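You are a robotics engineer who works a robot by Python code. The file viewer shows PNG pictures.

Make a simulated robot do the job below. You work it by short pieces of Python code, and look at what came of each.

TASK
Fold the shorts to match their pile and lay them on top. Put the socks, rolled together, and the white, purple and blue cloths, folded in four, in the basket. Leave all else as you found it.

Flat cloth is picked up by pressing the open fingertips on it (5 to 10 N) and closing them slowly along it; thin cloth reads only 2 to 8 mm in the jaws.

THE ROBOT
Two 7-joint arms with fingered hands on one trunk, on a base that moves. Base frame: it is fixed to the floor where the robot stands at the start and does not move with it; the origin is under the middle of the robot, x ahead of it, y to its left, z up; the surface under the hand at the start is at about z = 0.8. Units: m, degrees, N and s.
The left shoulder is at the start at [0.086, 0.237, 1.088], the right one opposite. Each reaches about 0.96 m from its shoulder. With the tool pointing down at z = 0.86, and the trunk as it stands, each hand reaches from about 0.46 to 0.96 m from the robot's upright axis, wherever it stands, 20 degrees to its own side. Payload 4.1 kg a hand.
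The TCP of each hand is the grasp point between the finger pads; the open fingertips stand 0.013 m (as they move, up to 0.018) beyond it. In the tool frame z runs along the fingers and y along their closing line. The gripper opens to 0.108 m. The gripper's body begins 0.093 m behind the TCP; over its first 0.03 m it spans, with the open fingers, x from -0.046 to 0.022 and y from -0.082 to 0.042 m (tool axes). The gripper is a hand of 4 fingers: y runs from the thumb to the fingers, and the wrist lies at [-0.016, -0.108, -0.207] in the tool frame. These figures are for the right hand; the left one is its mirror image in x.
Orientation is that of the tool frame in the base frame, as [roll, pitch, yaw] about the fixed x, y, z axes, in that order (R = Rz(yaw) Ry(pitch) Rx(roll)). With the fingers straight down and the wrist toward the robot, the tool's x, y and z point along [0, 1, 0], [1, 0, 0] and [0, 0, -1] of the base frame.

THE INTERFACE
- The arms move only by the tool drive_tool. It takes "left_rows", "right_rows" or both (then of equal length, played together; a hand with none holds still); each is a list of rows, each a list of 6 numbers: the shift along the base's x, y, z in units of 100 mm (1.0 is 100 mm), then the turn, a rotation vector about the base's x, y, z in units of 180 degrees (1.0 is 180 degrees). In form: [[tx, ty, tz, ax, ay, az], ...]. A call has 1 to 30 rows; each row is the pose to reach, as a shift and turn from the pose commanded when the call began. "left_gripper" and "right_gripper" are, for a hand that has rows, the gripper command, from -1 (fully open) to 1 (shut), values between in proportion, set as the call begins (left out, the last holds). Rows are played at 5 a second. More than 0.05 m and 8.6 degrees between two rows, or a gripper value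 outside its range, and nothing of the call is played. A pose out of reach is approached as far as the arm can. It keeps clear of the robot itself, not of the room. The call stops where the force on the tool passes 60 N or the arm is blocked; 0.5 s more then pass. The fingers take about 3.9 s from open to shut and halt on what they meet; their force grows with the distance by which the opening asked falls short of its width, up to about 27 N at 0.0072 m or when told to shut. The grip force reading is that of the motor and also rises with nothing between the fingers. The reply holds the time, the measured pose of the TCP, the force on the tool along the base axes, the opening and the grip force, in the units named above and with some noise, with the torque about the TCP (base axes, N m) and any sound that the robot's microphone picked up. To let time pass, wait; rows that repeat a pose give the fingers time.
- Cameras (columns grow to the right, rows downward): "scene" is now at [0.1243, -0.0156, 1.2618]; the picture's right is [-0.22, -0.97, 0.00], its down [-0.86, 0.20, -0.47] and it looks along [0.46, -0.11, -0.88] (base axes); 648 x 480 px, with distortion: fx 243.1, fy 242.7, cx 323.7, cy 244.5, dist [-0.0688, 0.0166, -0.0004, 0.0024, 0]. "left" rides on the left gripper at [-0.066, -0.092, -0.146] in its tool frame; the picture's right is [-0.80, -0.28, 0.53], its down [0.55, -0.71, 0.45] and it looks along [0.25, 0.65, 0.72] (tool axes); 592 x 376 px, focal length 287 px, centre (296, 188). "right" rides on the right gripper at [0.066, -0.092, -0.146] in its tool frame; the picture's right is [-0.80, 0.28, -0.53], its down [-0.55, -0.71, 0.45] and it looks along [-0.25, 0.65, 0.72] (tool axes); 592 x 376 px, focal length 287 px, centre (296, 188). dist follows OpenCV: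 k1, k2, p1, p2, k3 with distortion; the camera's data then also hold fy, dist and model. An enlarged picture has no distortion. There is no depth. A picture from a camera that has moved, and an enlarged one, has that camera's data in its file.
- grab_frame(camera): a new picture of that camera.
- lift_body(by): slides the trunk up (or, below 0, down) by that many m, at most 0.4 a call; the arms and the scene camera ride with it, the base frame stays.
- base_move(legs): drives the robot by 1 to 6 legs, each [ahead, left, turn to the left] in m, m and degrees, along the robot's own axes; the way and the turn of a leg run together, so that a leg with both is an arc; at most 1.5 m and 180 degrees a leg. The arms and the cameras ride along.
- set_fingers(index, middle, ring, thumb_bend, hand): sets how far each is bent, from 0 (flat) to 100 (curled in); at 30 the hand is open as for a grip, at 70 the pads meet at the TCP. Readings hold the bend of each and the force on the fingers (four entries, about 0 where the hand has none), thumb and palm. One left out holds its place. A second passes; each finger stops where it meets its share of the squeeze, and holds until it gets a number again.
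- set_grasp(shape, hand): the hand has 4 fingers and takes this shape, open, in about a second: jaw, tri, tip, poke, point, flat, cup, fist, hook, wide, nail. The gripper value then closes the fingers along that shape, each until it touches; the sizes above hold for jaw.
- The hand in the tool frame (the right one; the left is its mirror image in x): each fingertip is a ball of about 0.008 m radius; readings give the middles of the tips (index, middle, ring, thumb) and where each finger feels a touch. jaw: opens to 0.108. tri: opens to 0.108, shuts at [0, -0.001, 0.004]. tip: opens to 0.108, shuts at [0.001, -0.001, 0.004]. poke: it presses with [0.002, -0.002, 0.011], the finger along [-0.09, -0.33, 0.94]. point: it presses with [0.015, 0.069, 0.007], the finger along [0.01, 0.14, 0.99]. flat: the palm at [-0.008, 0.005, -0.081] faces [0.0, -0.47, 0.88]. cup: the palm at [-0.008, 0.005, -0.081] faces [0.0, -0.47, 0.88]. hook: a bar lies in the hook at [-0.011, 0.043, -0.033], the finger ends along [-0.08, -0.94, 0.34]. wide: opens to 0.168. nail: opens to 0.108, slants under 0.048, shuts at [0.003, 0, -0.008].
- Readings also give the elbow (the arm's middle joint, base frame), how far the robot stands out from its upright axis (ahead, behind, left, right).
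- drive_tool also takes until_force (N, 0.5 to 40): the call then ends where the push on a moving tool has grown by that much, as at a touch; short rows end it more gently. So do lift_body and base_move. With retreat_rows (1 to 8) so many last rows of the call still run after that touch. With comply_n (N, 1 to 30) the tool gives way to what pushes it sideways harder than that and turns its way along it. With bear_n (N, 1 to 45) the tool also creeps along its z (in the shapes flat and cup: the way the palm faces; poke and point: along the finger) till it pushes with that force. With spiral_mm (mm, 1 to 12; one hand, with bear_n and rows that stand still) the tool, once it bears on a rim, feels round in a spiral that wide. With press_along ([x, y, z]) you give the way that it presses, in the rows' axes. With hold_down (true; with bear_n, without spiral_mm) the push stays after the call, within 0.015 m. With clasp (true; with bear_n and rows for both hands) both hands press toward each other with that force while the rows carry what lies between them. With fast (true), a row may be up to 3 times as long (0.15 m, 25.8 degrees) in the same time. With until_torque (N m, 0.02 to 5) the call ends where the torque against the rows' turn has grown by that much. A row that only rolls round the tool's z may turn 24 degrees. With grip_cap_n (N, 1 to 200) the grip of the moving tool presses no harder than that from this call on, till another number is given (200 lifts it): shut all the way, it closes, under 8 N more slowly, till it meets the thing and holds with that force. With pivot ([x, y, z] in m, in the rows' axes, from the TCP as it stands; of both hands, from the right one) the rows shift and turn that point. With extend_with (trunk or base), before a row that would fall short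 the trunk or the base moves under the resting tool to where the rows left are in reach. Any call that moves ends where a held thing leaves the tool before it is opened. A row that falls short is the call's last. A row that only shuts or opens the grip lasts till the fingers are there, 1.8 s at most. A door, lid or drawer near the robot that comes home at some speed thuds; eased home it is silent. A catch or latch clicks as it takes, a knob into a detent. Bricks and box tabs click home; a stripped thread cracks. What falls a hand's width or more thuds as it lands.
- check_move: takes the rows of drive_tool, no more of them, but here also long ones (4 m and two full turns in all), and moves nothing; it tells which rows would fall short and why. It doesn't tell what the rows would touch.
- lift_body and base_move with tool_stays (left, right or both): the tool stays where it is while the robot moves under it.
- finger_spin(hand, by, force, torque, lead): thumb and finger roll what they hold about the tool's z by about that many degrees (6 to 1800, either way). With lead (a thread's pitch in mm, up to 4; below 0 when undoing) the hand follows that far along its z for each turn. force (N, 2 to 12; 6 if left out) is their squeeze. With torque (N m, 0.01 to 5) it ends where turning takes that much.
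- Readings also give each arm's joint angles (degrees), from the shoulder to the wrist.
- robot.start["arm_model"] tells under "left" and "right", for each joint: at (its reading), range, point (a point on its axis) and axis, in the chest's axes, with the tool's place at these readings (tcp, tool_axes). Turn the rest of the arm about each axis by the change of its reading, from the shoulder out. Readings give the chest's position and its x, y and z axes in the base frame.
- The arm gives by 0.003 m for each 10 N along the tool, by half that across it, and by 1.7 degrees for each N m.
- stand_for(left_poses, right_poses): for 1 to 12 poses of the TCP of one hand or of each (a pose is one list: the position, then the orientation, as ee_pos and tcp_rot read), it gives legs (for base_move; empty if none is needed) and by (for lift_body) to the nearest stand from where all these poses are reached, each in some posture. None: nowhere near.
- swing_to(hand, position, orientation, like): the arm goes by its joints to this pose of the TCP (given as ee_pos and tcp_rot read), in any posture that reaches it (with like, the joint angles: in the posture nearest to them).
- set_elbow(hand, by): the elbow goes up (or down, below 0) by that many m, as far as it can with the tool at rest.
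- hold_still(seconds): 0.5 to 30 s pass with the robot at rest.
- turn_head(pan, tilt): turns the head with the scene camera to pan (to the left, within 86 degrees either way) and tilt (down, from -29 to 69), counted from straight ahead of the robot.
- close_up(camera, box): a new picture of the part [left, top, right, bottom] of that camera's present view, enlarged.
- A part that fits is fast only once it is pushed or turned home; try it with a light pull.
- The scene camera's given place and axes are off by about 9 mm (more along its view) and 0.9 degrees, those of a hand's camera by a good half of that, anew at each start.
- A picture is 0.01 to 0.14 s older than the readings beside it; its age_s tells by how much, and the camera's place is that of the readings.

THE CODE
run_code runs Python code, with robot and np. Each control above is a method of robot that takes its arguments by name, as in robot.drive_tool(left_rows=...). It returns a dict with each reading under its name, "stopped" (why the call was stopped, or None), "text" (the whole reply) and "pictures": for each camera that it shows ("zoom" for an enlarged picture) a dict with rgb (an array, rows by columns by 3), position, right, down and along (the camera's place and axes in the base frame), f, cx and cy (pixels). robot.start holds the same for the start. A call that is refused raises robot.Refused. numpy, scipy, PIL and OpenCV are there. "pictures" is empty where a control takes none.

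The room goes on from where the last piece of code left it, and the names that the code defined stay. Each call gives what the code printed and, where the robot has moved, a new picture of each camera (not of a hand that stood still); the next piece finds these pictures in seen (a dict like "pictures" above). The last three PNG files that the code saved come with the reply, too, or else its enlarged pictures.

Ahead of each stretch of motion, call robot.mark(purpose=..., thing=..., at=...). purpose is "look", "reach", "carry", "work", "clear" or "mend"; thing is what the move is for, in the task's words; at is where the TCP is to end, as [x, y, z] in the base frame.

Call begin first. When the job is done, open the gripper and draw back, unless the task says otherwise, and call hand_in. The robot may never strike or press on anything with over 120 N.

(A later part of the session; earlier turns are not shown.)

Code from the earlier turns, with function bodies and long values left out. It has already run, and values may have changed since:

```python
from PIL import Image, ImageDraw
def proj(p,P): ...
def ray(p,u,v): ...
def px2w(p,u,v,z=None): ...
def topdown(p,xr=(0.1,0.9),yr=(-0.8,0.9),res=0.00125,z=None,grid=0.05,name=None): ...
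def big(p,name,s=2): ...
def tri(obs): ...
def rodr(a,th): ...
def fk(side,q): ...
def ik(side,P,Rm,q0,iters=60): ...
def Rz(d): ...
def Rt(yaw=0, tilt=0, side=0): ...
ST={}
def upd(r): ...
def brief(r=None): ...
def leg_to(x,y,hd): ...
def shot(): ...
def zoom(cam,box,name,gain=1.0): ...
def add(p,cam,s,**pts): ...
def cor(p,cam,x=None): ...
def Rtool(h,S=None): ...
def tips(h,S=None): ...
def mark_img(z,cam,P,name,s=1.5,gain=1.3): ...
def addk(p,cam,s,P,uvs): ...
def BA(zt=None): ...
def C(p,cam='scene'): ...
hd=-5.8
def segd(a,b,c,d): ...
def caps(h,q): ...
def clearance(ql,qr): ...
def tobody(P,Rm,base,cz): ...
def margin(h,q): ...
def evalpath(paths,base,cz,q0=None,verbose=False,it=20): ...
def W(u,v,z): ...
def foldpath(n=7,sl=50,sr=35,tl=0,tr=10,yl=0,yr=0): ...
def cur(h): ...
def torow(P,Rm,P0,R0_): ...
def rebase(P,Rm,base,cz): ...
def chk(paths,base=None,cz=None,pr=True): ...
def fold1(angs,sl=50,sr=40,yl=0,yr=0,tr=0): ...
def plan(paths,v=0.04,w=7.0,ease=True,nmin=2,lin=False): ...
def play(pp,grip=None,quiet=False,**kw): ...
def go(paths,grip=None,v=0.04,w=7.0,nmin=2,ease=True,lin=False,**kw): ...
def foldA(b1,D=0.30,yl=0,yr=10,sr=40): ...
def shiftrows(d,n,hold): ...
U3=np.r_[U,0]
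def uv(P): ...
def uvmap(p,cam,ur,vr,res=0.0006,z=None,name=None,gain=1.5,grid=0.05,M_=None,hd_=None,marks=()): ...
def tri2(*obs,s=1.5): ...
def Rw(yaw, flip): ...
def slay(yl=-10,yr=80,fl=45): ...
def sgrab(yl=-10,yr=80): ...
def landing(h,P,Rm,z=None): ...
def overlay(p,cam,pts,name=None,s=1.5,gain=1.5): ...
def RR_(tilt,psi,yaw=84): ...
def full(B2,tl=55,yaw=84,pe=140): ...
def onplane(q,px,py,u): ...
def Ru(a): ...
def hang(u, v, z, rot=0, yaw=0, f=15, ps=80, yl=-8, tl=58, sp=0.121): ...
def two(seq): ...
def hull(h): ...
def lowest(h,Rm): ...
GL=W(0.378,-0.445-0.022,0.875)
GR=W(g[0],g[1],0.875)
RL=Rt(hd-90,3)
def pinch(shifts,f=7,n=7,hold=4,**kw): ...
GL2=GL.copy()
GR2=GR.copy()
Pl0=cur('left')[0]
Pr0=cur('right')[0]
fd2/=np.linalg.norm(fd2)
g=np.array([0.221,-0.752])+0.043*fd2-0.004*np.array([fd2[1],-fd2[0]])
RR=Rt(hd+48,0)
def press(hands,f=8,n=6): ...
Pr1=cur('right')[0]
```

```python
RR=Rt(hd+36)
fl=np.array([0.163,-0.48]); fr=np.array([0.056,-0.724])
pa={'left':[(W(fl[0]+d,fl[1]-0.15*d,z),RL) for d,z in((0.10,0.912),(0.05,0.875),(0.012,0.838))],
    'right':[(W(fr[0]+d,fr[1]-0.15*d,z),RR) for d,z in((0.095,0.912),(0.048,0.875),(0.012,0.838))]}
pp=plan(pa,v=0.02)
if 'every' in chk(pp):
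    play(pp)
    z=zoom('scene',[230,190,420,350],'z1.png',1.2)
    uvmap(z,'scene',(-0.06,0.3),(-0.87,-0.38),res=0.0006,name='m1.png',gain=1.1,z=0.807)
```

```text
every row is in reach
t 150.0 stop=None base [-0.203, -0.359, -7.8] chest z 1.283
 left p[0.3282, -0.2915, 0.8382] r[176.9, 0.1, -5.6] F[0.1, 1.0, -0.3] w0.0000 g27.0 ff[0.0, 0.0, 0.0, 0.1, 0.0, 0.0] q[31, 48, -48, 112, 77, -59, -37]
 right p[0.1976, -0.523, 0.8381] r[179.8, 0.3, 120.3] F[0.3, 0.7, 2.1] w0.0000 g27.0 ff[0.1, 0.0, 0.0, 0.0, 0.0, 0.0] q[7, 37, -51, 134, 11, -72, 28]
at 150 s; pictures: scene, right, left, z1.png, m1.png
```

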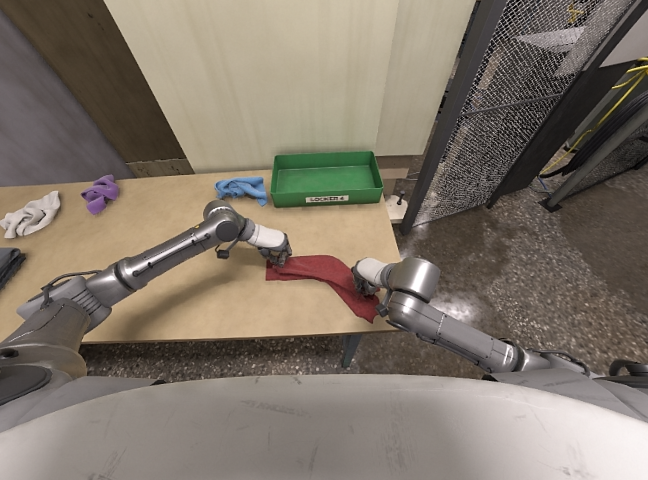

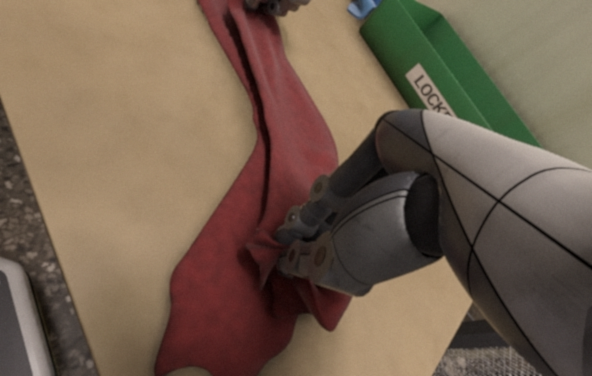

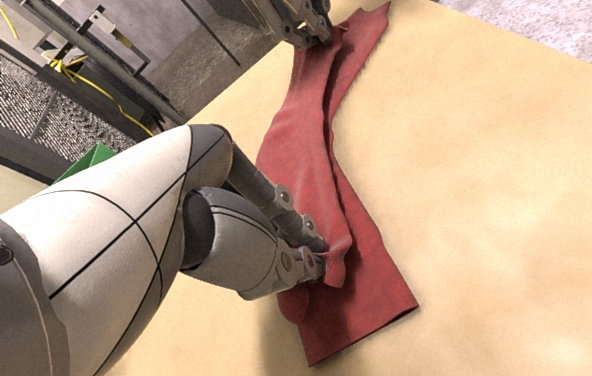

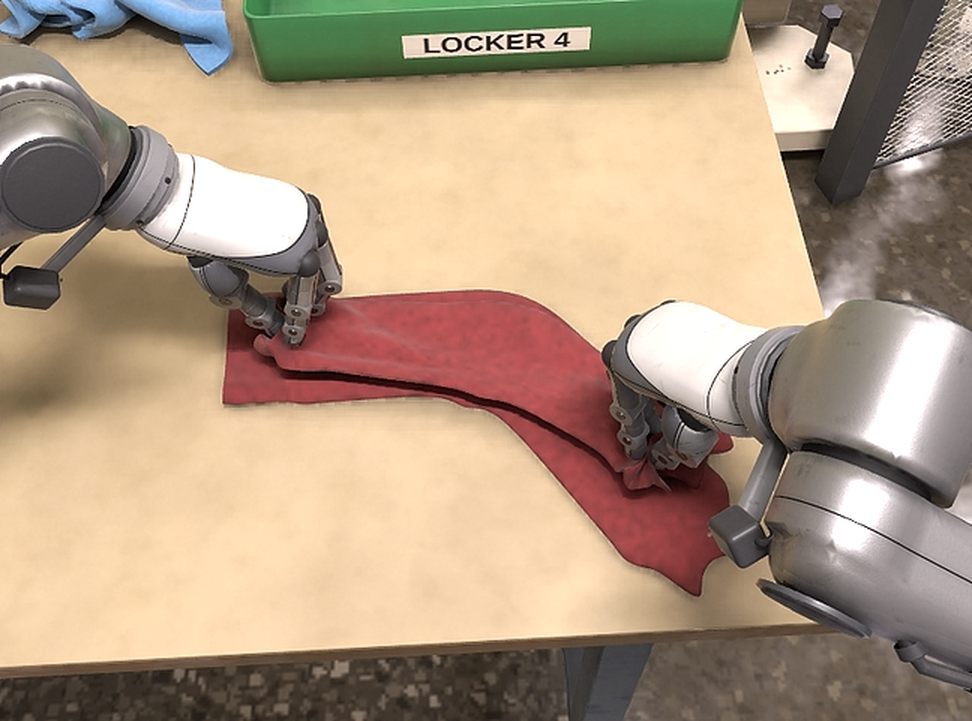

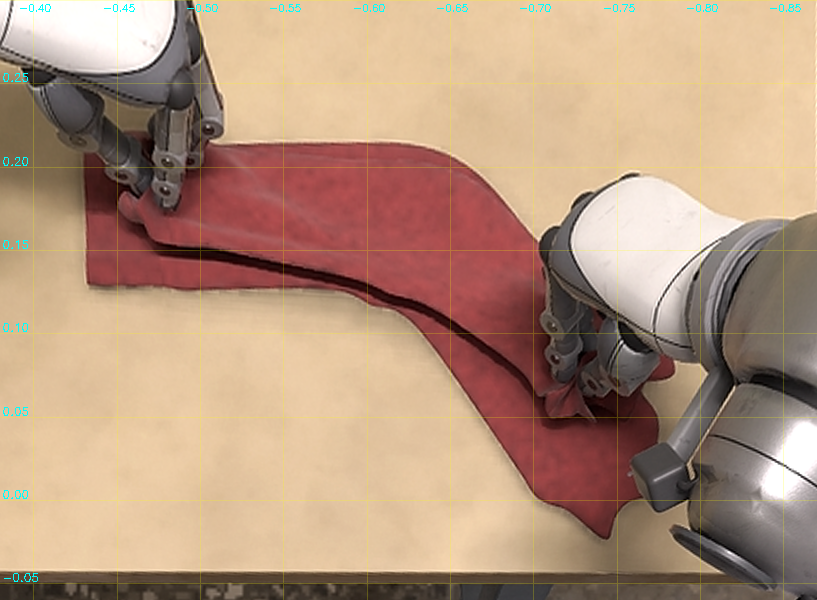

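```python
El=W(0.157,-0.476,0.821); Er=W(0.043,-0.712,0.821)
go({'left':[(El,RL)],'right':[(Er,RR)]},v=0.012,quiet=True)
robot.mark(purpose='clear',thing='socks',at=W(0.16,-0.3,0.95).round(3).tolist())
yl=RL[:,1]*[1,1,0]; yr=RR[:,1]*[1,1,0]
go({'left':[(El-0.012*yl,RL)],'right':[(Er-0.016*yr,RR)]},grip={'left':0.032,'right':0.042},nmin=7,ease=False,quiet=True)
pa={'left':[(El-0.02*yl+[0,0,0.04],RL),(W(0.2,-0.25,0.96),Rt(hd-60,3))],'right':[(Er-0.02*yr+[0,0,0.04],RR),(W(0.13,-0.66,0.97),Rt(hd+65))]}
go(pa,v=0.035)
z=zoom('scene',[230,190,420,350],'z1.png',1.2)
uvmap(z,'scene',(-0.06,0.3),(-0.87,-0.38),res=0.0006,name='m1.png',gain=1.1,z=0.807);
```

```text
t 156.7 stop=None base [-0.203, -0.359, -7.8] chest z 1.284
 left p[0.3773, -0.0636, 0.9592] r[177.1, 0.0, 23.8] F[0.6, 0.9, -0.8] w0.0330 g0.2 ff[0.0, 0.0, 0.1, 0.0, 0.0, 0.1] q[18, 77, -26, 117, 93, -51, -28]
 right p[0.2661, -0.4634, 0.97] r[-179.8, -0.1, 149.3] F[-0.8, -0.2, 0.6] w0.0418 g0.0 ff[0.0, 0.0, 0.1, 0.0, 0.0, 0.0] q[23, 16, -28, 132, 43, -101, -5]
at 157 s; pictures: scene, right, left, z1.png, m1.png
```

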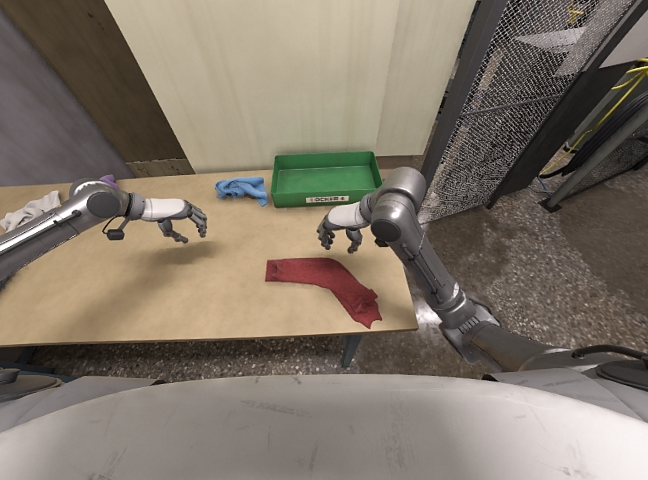

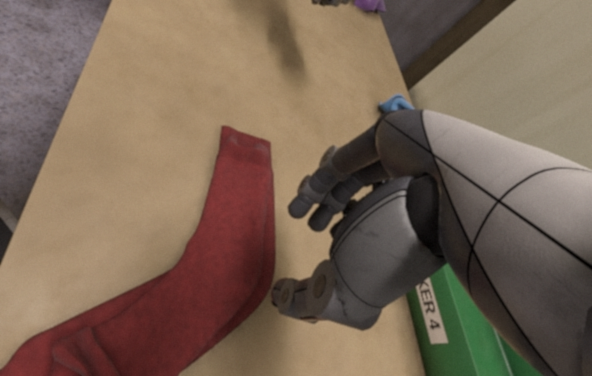

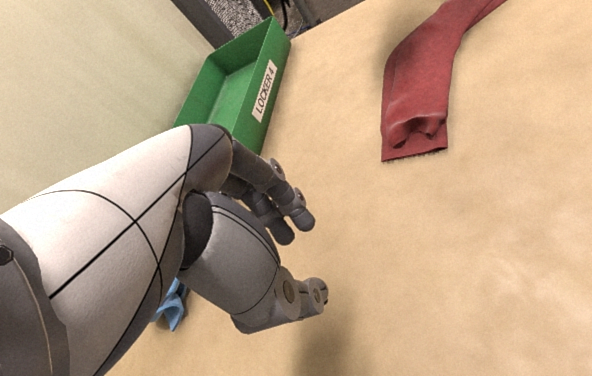

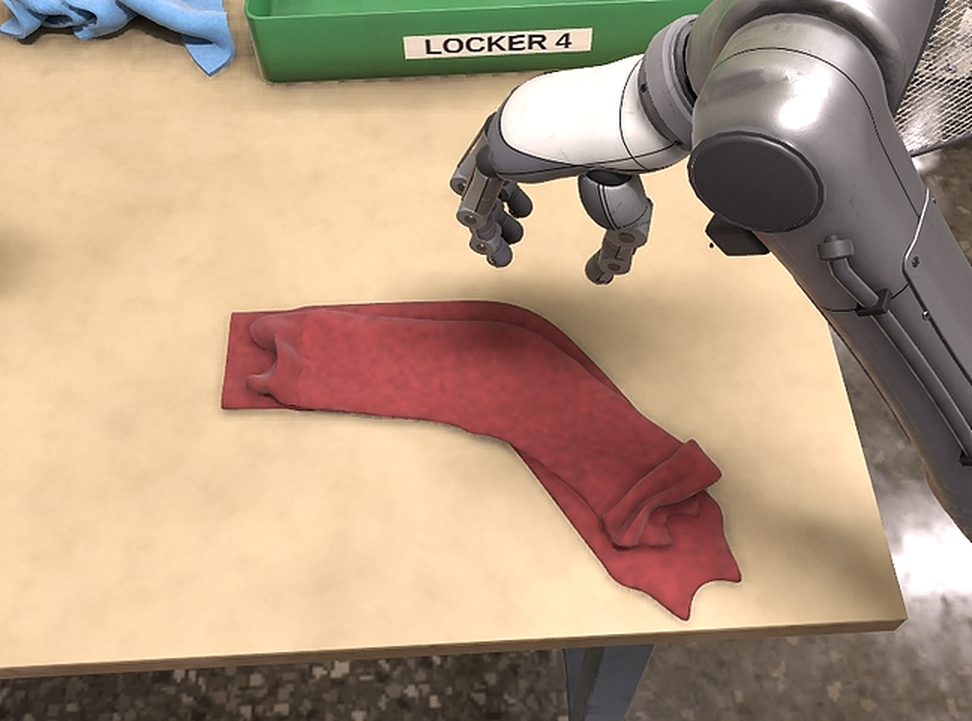

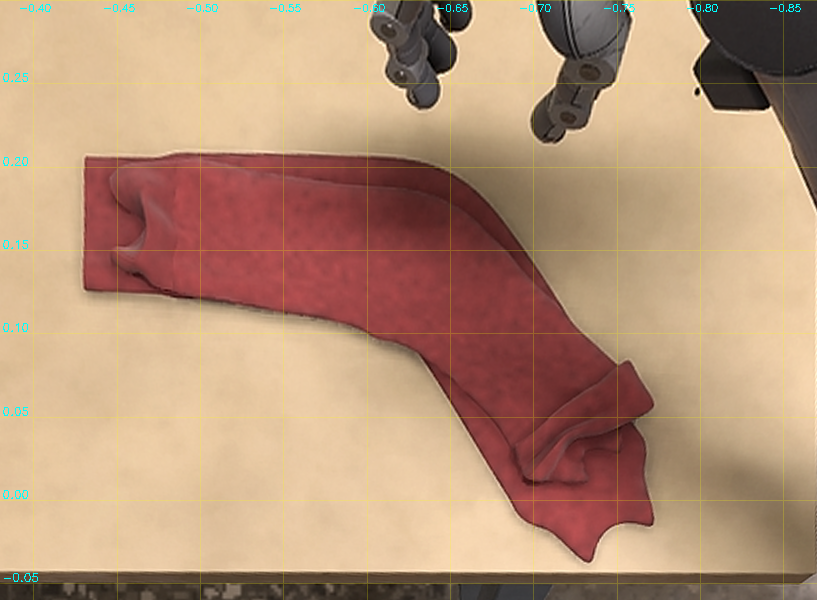

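```python
zl=zoom('left',[360,70,480,180],'z1.png',1.3)
for yaw in(90,60,36):
  for t0_,t1_ in((-40,50),(-55,50)):
    pa={'right':[(W(0.16,-0.46,0.88),Rt(hd+yaw,t0_/2)),(W(0.16,-0.45,0.825),Rt(hd+yaw,t0_)),(W(0.16,-0.48,0.85),Rt(hd+yaw,0)),(W(0.16,-0.52,0.835),Rt(hd+yaw,t1_)),(W(0.16,-0.52,0.87),Rt(hd+yaw,0)),(W(0.16,-0.48,0.825),Rt(hd+yaw,t0_))]}
    print(yaw,t0_,chk(pa,pr=False)[:200])
print(evalpath({'right':[(W(0.16,-0.45,0.825),Rt(hd+90,t)) for t in(-50,-25,0,25,50)]},ST['robot x, y, heading'],1.284,verbose=True))
for t in(40,45,50,55): print(t,lowest('right',Rt(90,t)))
```

```text
90 -40 every row is in reach
90 -55 right hand would fall short: row 2 (row 2: the arm would meet the robot's body; short by 0.008 m and 4.0 degrees; another posture of the arm reaches the last pose; with extend_with the robot looks for
60 -40 every row is in reach
60 -55 right hand would fall short: row 2 (row 2: the arm would meet the robot's body; short by 0.01 m and 5.0 degrees; another posture of the arm reaches the last pose; with extend_with the robot looks for 
36 -40 every row is in reach
36 -55 right hand would fall short: row 2 (row 2: the arm would meet the robot's body; short by 0.005 m and 3.0 degrees; another posture of the arm reaches the last pose; with extend_with the robot looks for
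0  r e0.000 [ 75 -15 -91  52  76 -83  -7] elb z1.16
1  r e0.000 [ 69   4 -86  80  68 -66   0] elb z1.14
2  r e0.000 [ 57  16 -80  92  62 -47  -7] elb z1.09
3  r e0.000 [ 48  22 -75  93  81 -25 -33] elb z1.06
4  r e0.000 [ 27  11 -41  79 111 -47 -85] elb z0.96
(np.float64(0.0), 9, 8)
40 (np.float64(-0.001), array([ 0.  , -0.05, -0.04]))
45 (np.float64(-0.007), array([ 0.  , -0.05, -0.04]))
50 (np.float64(-0.013), array([ 0.  , -0.05, -0.04]))
55 (np.float64(-0.019), array([-0.016, -0.168, -0.207]))
at 157 s; pictures: scene, z1.png
```

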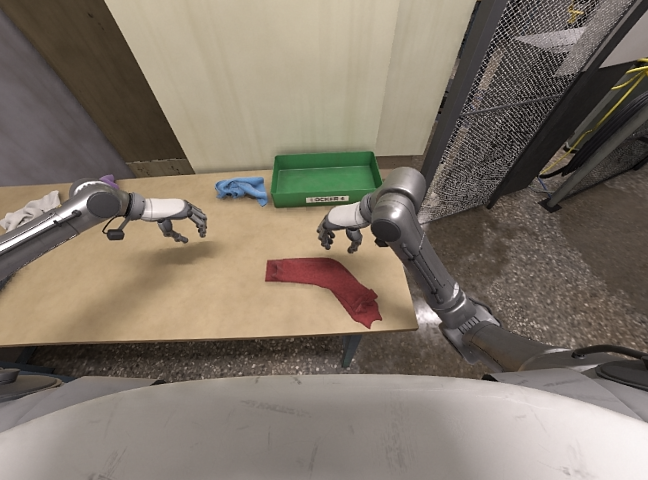

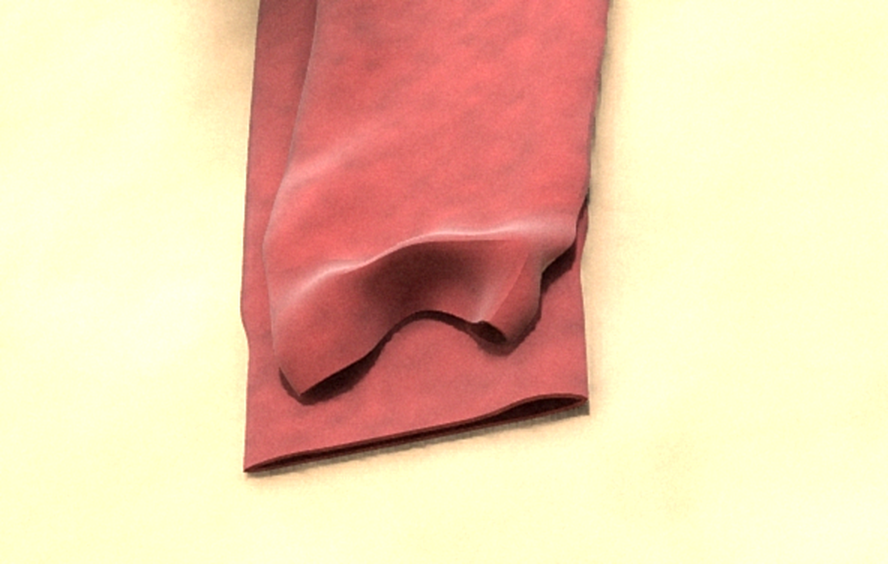

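```python
robot.mark(purpose='reach',thing='socks',at=W(0.16,-0.454,0.818).round(3).tolist())
RR=Rt(hd+90,-6)
go({'right':[(W(0.158,-0.48,0.89),Rt(hd+86,-4)),(W(0.159,-0.454,0.845),RR),(W(0.159,-0.453,0.823),RR)]},v=0.035,quiet=True)
press(['right'])
pinch({'right':-0.016},f=8,n=8,hold=4)
robot.mark(purpose='work',thing='socks',at=W(0.16,-0.52,0.83).round(3).tolist())
print(uv(ST['right_ee_pos']))
go({'right':[(W(0.159,-0.476,0.84),Rt(hd+90,10)),(W(0.159,-0.497,0.847),Rt(hd+90,32)),(W(0.159,-0.518,0.834),Rt(hd+90,50))]},v=0.02,w=7)
def look():
    z=zoom('scene',[245,225,355,307],'z1.png',1.3); return z
z=look(); zoom('right',[170,130,400,340],'z2.png',1.9); zoom('left',[340,20,500,180],'z3.png',1.3);
```

```text
press 1 right [1.0, 1.8, 8.2] [0.8094 0.809  0.8126 0.815 ]
t 165.3 stop=None base [-0.2031, -0.359, -7.8] chest z 1.283
 left p[0.3775, -0.0636, 0.9595] r[177.1, 0.0, 23.8] F[0.0, 1.1, -1.1] w0.0330 g0.1 ff[0.0, 0.1, 0.0, 0.0, 0.0, 0.1] q[18, 77, -26, 117, 93, -51, -28]
 right p[0.3134, -0.2788, 0.8155] r[-174.1, -0.2, 174.1] F[-0.3, 1.1, 8.8] w0.0000 g27.2 ff[0.0, 0.1, 0.1, 0.1, 0.0, 0.0] q[44, 9, -62, 92, 52, -69, -17]
[ 0.1588 -0.4708  0.8155]
t 167.8 stop=None base [-0.203, -0.359, -7.8] chest z 1.283
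 left p[0.3779, -0.0635, 0.9592] r[177.1, 0.0, 23.8] F[0.0, 0.6, -1.4] w0.0330 g0.0 ff[0.0, 0.1, 0.0, 0.0, 0.0, 0.0] q[18, 77, -26, 117, 93, -51, -28]
 right p[0.3086, -0.326, 0.8307] r[129.7, 0.0, 174.1] F[0.4, 1.6, 1.5] w0.0000 g27.2 ff[0.0, 0.1, 0.0, 0.0, 0.0, 0.0] q[22, 16, -34, 86, 109, -54, -83]
at 168 s; pictures: scene, right, z1.png, z2.png, z3.png
```

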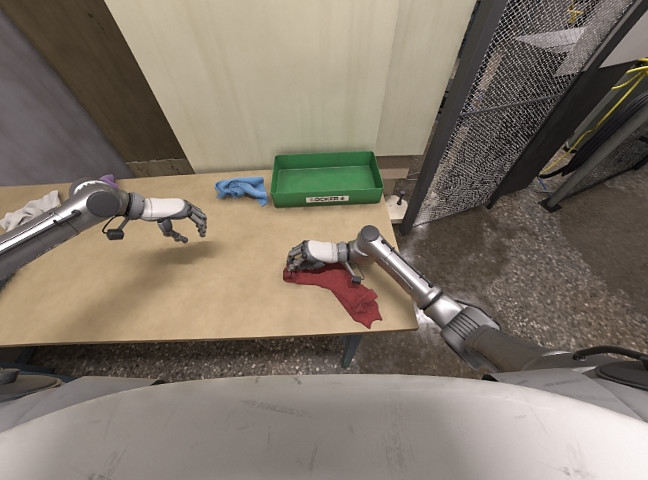

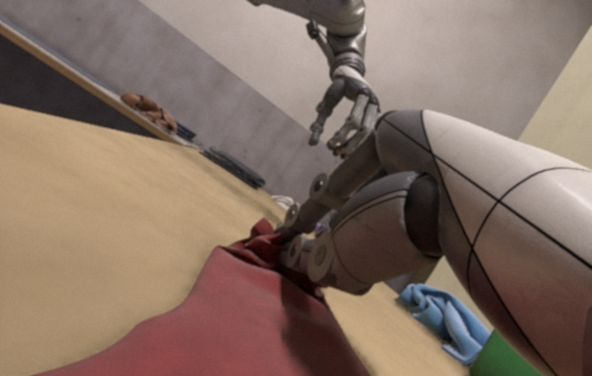

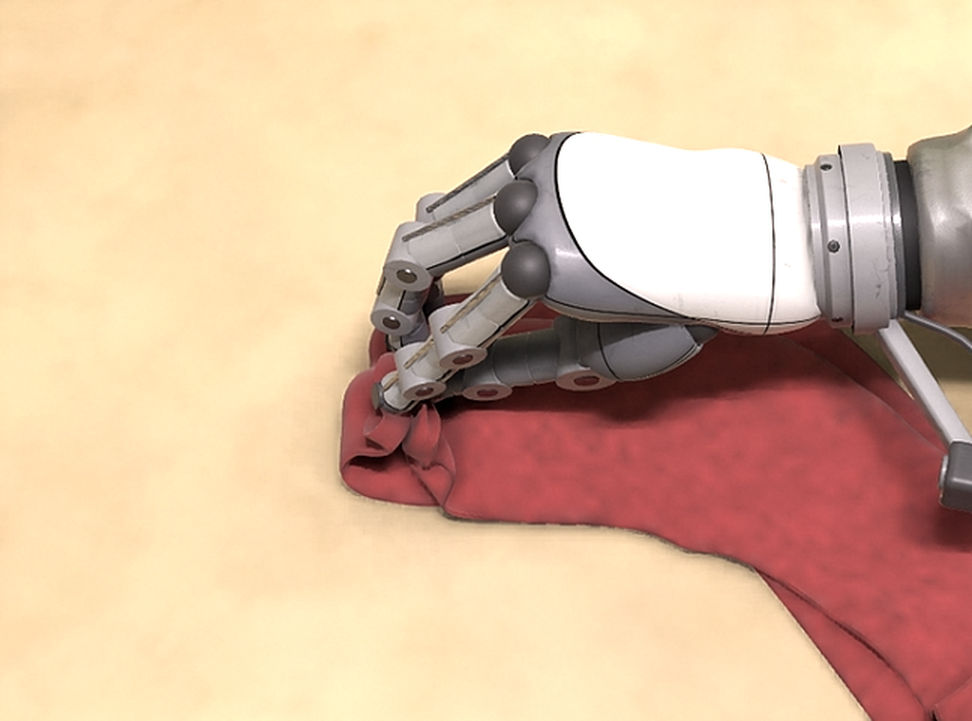

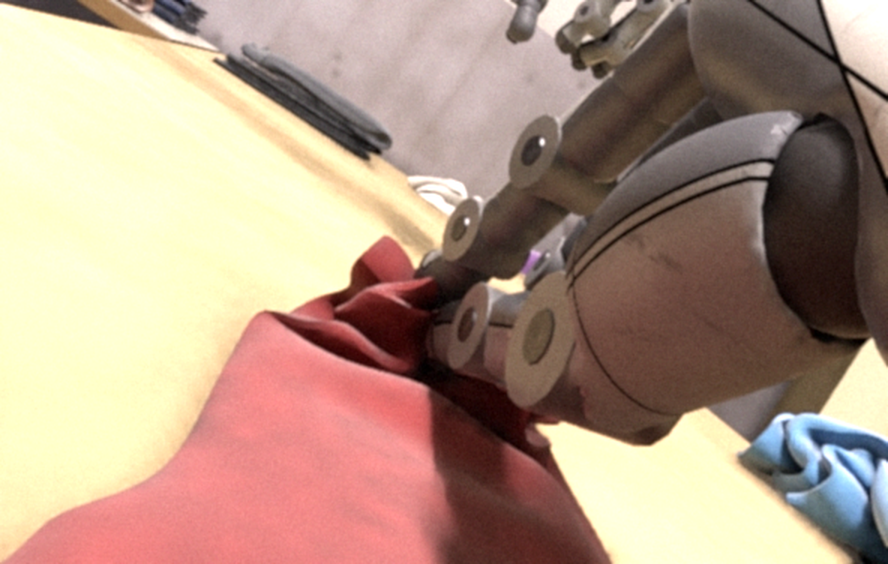

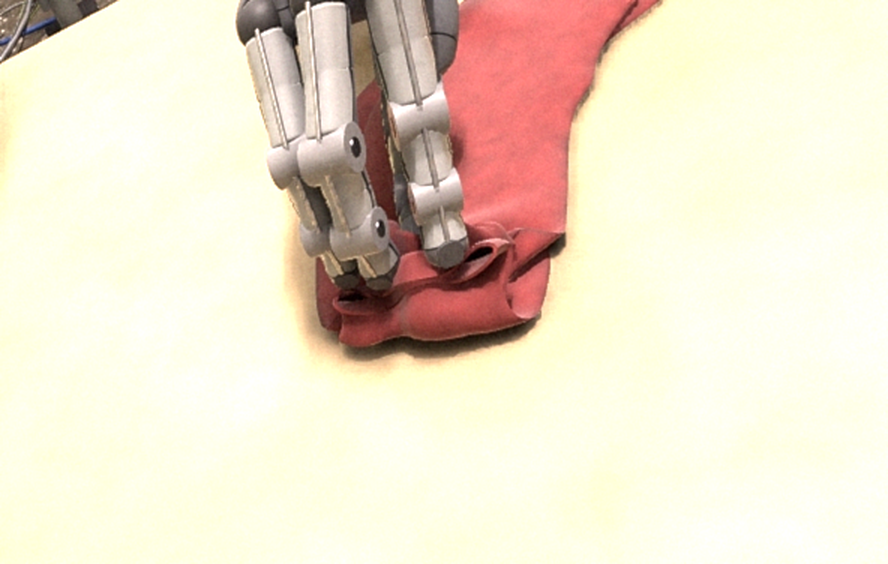

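```python
go({'right':[(W(0.159,-0.534,0.843),Rt(hd+90,50)),(W(0.159,-0.55,0.837),Rt(hd+90,50))]},v=0.012)
z=look(); zoom('right',[170,130,400,340],'z2.png',1.9); zoom('left',[340,20,500,180],'z3.png',1.3);
```

```text
t 169.3 stop=None base [-0.203, -0.359, -7.8] chest z 1.283
 left p[0.3778, -0.0635, 0.9593] r[177.1, 0.0, 23.8] F[0.2, 0.6, -1.3] w0.0330 g0.1 ff[0.1, 0.0, 0.0, 0.0, 0.0, 0.0] q[18, 77, -26, 117, 93, -51, -28]
 right p[0.3055, -0.3577, 0.8369] r[130.4, -0.1, 174.1] F[-0.7, 0.8, 1.2] w0.0000 g26.7 ff[0.0, 0.1, 0.0, 0.1, 0.1, 0.1] q[21, 20, -33, 89, 110, -56, -81]
at 169 s; pictures: scene, right, z1.png, z2.png, z3.png
```

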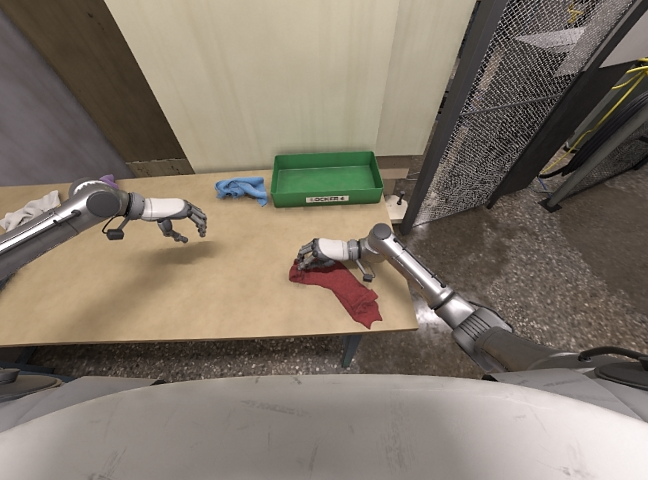

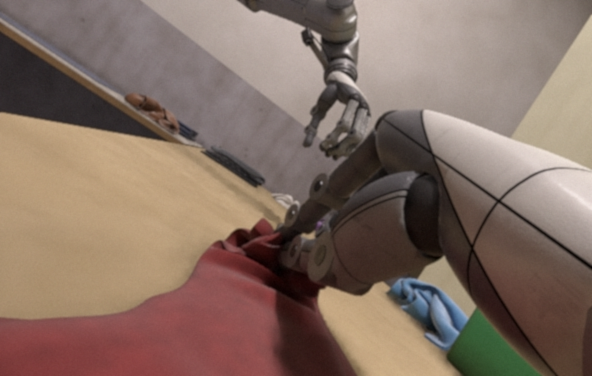

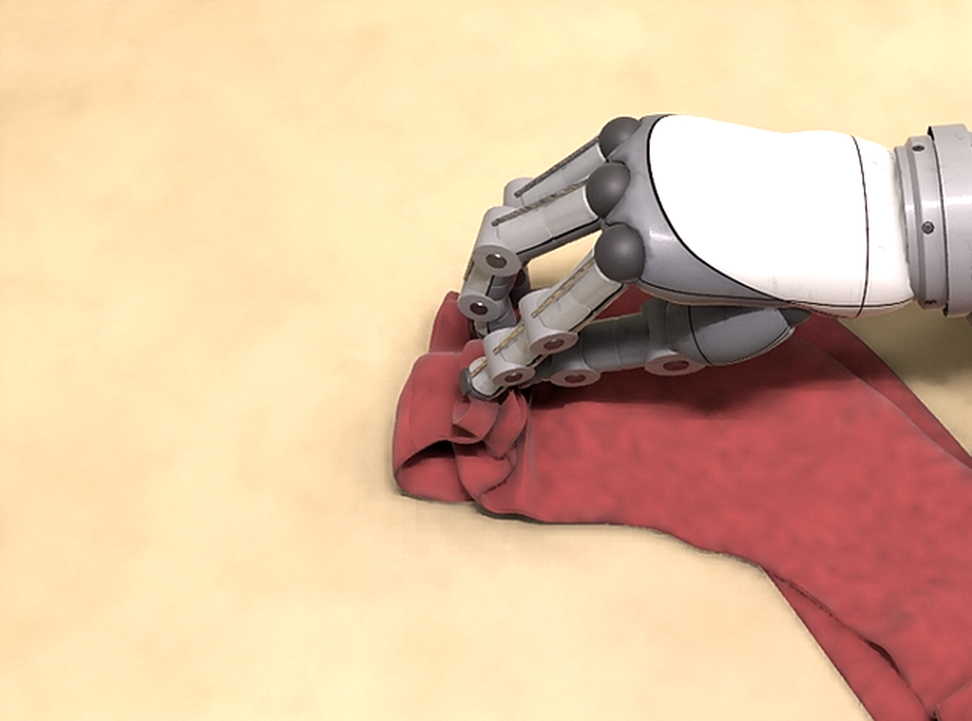

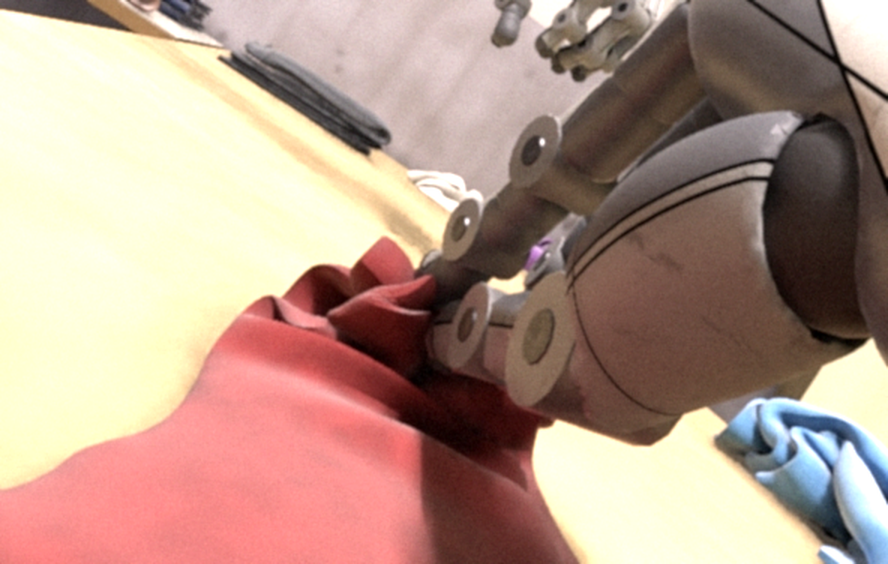

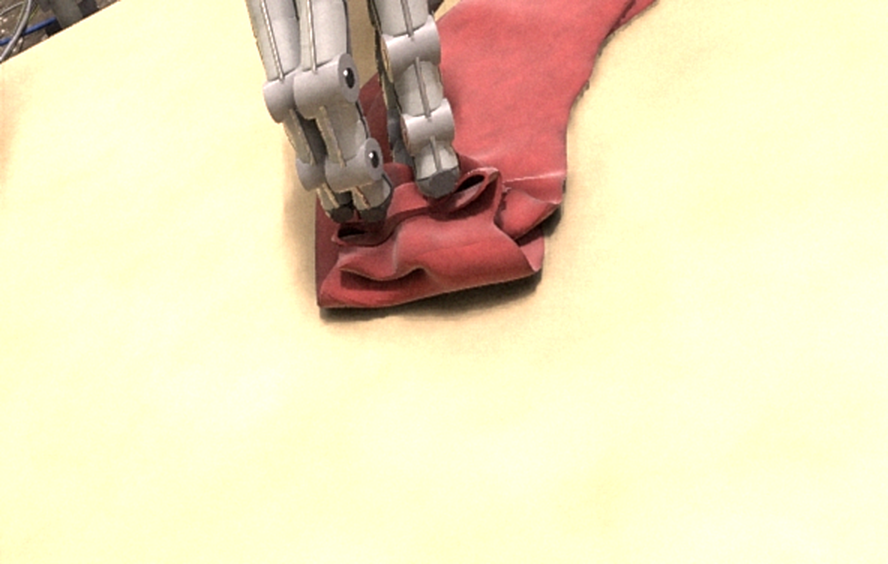

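```python
UC=0.161
go({'right':[(W(UC,-0.552,0.842),Rt(hd+90,48))]},grip={'right':0.02},nmin=3,ease=False,quiet=True)
pa={'right':[(W(UC,-0.567,0.862),Rt(hd+90,35)),(W(UC,-0.55,0.885),Rt(hd+90,0)),(W(UC,-0.52,0.875),Rt(hd+90,-32))]}
go(pa,grip={'right':0.07},v=0.02,w=7.5)
z=look(); zl=zoom('left',[340,20,500,180],'z3.png',1.3)
uvmap(z,'scene',(0.0,0.26),(-0.75,-0.42),res=0.0004,name='m1.png',gain=1.2,z=0.815,grid=0.02);
```

```text
t 173.4 stop=None base [-0.203, -0.359, -7.8] chest z 1.283
 left p[0.378, -0.0632, 0.9591] r[177.1, 0.0, 23.8] F[0.2, 1.0, -1.8] w0.0330 g0.0 ff[0.1, 0.1, 0.1, 0.0, 0.0, 0.0] q[18, 77, -26, 117, 93, -51, -28]
 right p[0.3098, -0.328, 0.8749] r[-147.8, -0.2, 174.0] F[0.6, -0.9, 1.6] w0.0694 g0.1 ff[0.0, 0.1, 0.1, 0.0, 0.1, 0.1] q[60, 10, -71, 93, 60, -90, -2]
at 173 s; pictures: scene, right, z1.png, z3.png, m1.png
```

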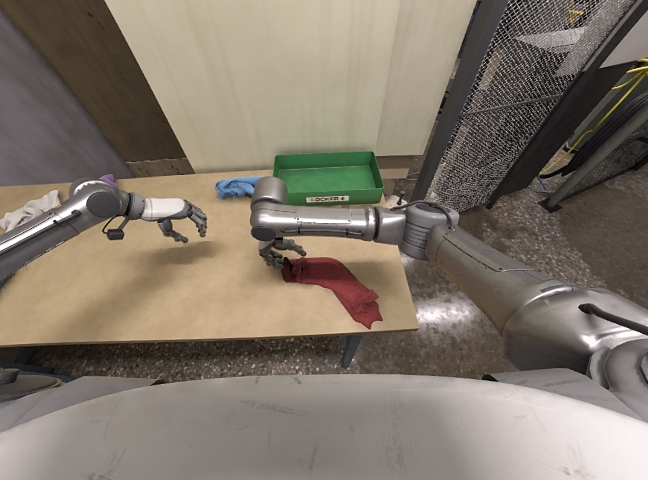

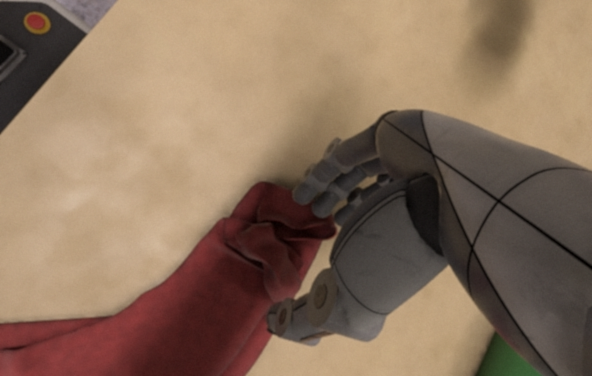

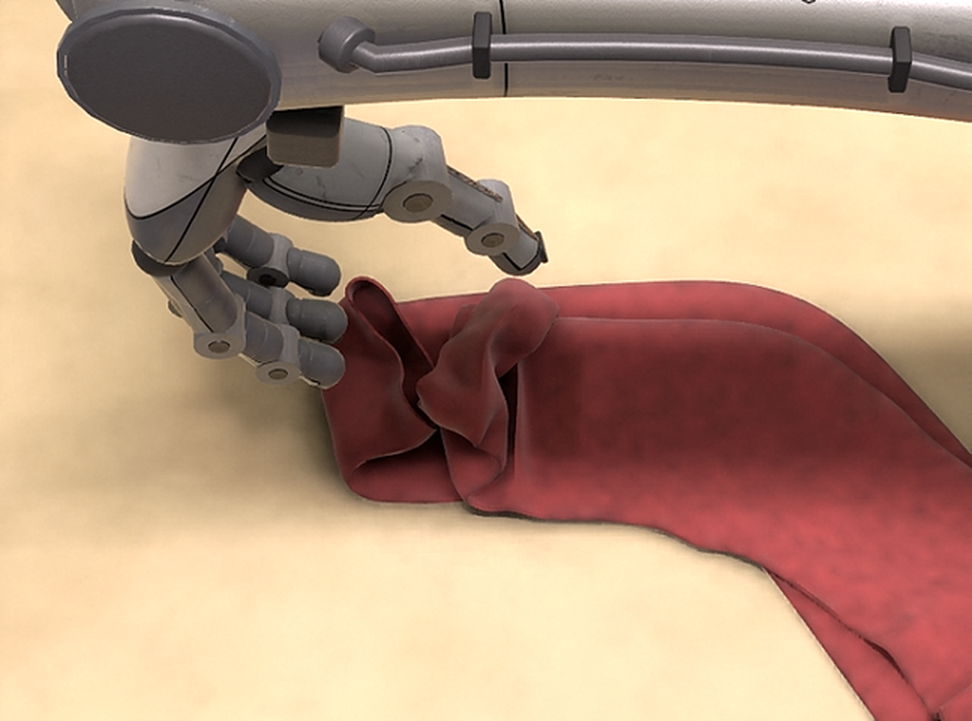

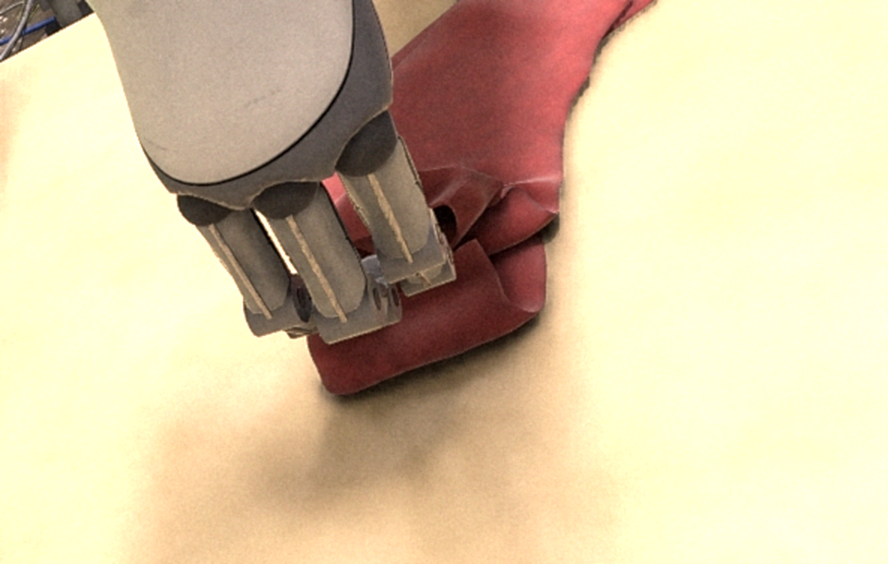

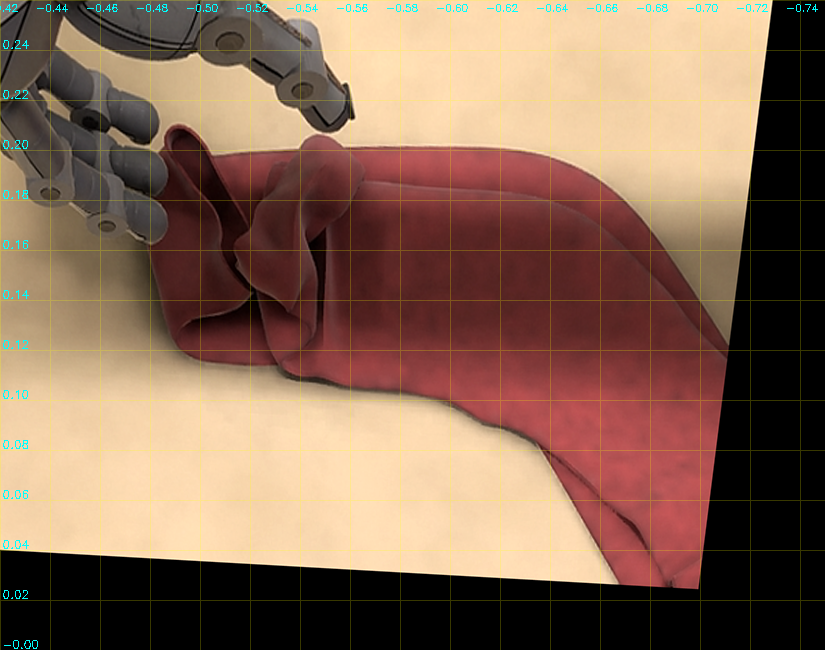

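```python
def ballpose(o,yaw,F,T):
    # o: (u,v) origin on the TCP's track; s runs forward (rolling direction = minus tool y); F,T: (s,z) of finger and thumb balls
    F=np.array(F);T=np.array(T); t=-np.degrees(np.arctan2(T[1]-F[1],T[0]-F[0])); Rm=Rt(hd+yaw,t); m=(F+T)/2
    d=-np.array([np.cos(np.radians(yaw)),np.sin(np.radians(yaw))]); c=np.array(o)+m[0]*d
    return W(c[0],c[1],m[1])-0.0036*Rm[:,2],Rm,np.linalg.norm(T-F)-0.0155
def midpose(o,yaw,s,z,t):
    Rm=Rt(hd+yaw,t); d=-np.array([np.cos(np.radians(yaw)),np.sin(np.radians(yaw))]); c=np.array(o)+s*d
    return W(c[0],c[1],z)-0.0036*Rm[:,2],Rm
def scoop(o,yaw,F0,T0,F1,T1,via=None):
    P,Rm,w0=ballpose(o,yaw,F0,T0); w1=ballpose(o,yaw,F1,T1)[2]
    Pu,Ru_,_=ballpose(o,yaw,np.add(F0,[-0.003,0.022]),np.add(T0,[-0.003,0.022]))
    n=int(abs(w0-ST['right_gripper_width'])/0.0056)+1
    go({'right':(via or [])+[(Pu,Ru_),(P,Rm)]},grip={'right':w0},v=0.02,w=7.5,nmin=n,quiet=True)
    n=max(2,int(round((w0-w1)/0.0056)))
    rows=[ballpose(o,yaw,np.array(F0)+(np.array(F1)-F0)*k/n,np.array(T0)+(np.array(T1)-T0)*k/n)[:2] for k in range(1,n+1)]
    play({'right':rows+[rows[-1]]},grip={'right':w1})
o=(0.149,0.0)
scoop(o,90,(0.464,0.8105),(0.564,0.83),(0.531,0.8105),(0.559,0.827))
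za=look(); Image.open('z1.png').save('za.png')
go({'right':[midpose(o,90,0.549,0.832,-5),midpose(o,90,0.558,0.84,25),midpose(o,90,0.57,0.836,52)]},v=0.02,w=7.5)
z=look(); zl=zoom('left',[340,20,500,180],'z3.png',1.3)
```

```text
t 177.8 stop=None base [-0.203, -0.359, -7.8] chest z 1.283
 left p[0.378, -0.0631, 0.959] r[177.1, 0.0, 23.8] F[0.1, 1.0, -1.5] w0.0330 g0.1 ff[0.0, 0.0, 0.1, 0.0, 0.1, 0.0] q[18, 77, -26, 117, 93, -51, -28]
 right p[0.297, -0.3492, 0.8223] r[-149.6, -0.2, 174.1] F[-0.2, 0.1, 2.4] w0.0177 g0.0 ff[0.0, 0.1, 0.0, 0.0, 0.0, 0.1] q[54, 12, -73, 94, 55, -85, -4]
t 180.8 stop=None base [-0.203, -0.359, -7.8] chest z 1.283
 left p[0.378, -0.0635, 0.9592] r[177.1, 0.0, 23.8] F[-0.6, 1.0, -1.1] w0.0330 g0.1 ff[0.1, 0.0, 0.1, 0.0, 0.1, 0.1] q[18, 77, -26, 117, 93, -51, -28]
 right p[0.2933, -0.38, 0.838] r[127.8, 0.3, 174.1] F[-0.2, 0.8, -0.6] w0.0173 g0.0 ff[0.0, 0.0, 0.0, 0.0, 0.0, 0.0] q[20, 24, -34, 89, 118, -55, -87]
at 181 s; pictures: scene, right, za.png, z1.png, z3.png
```

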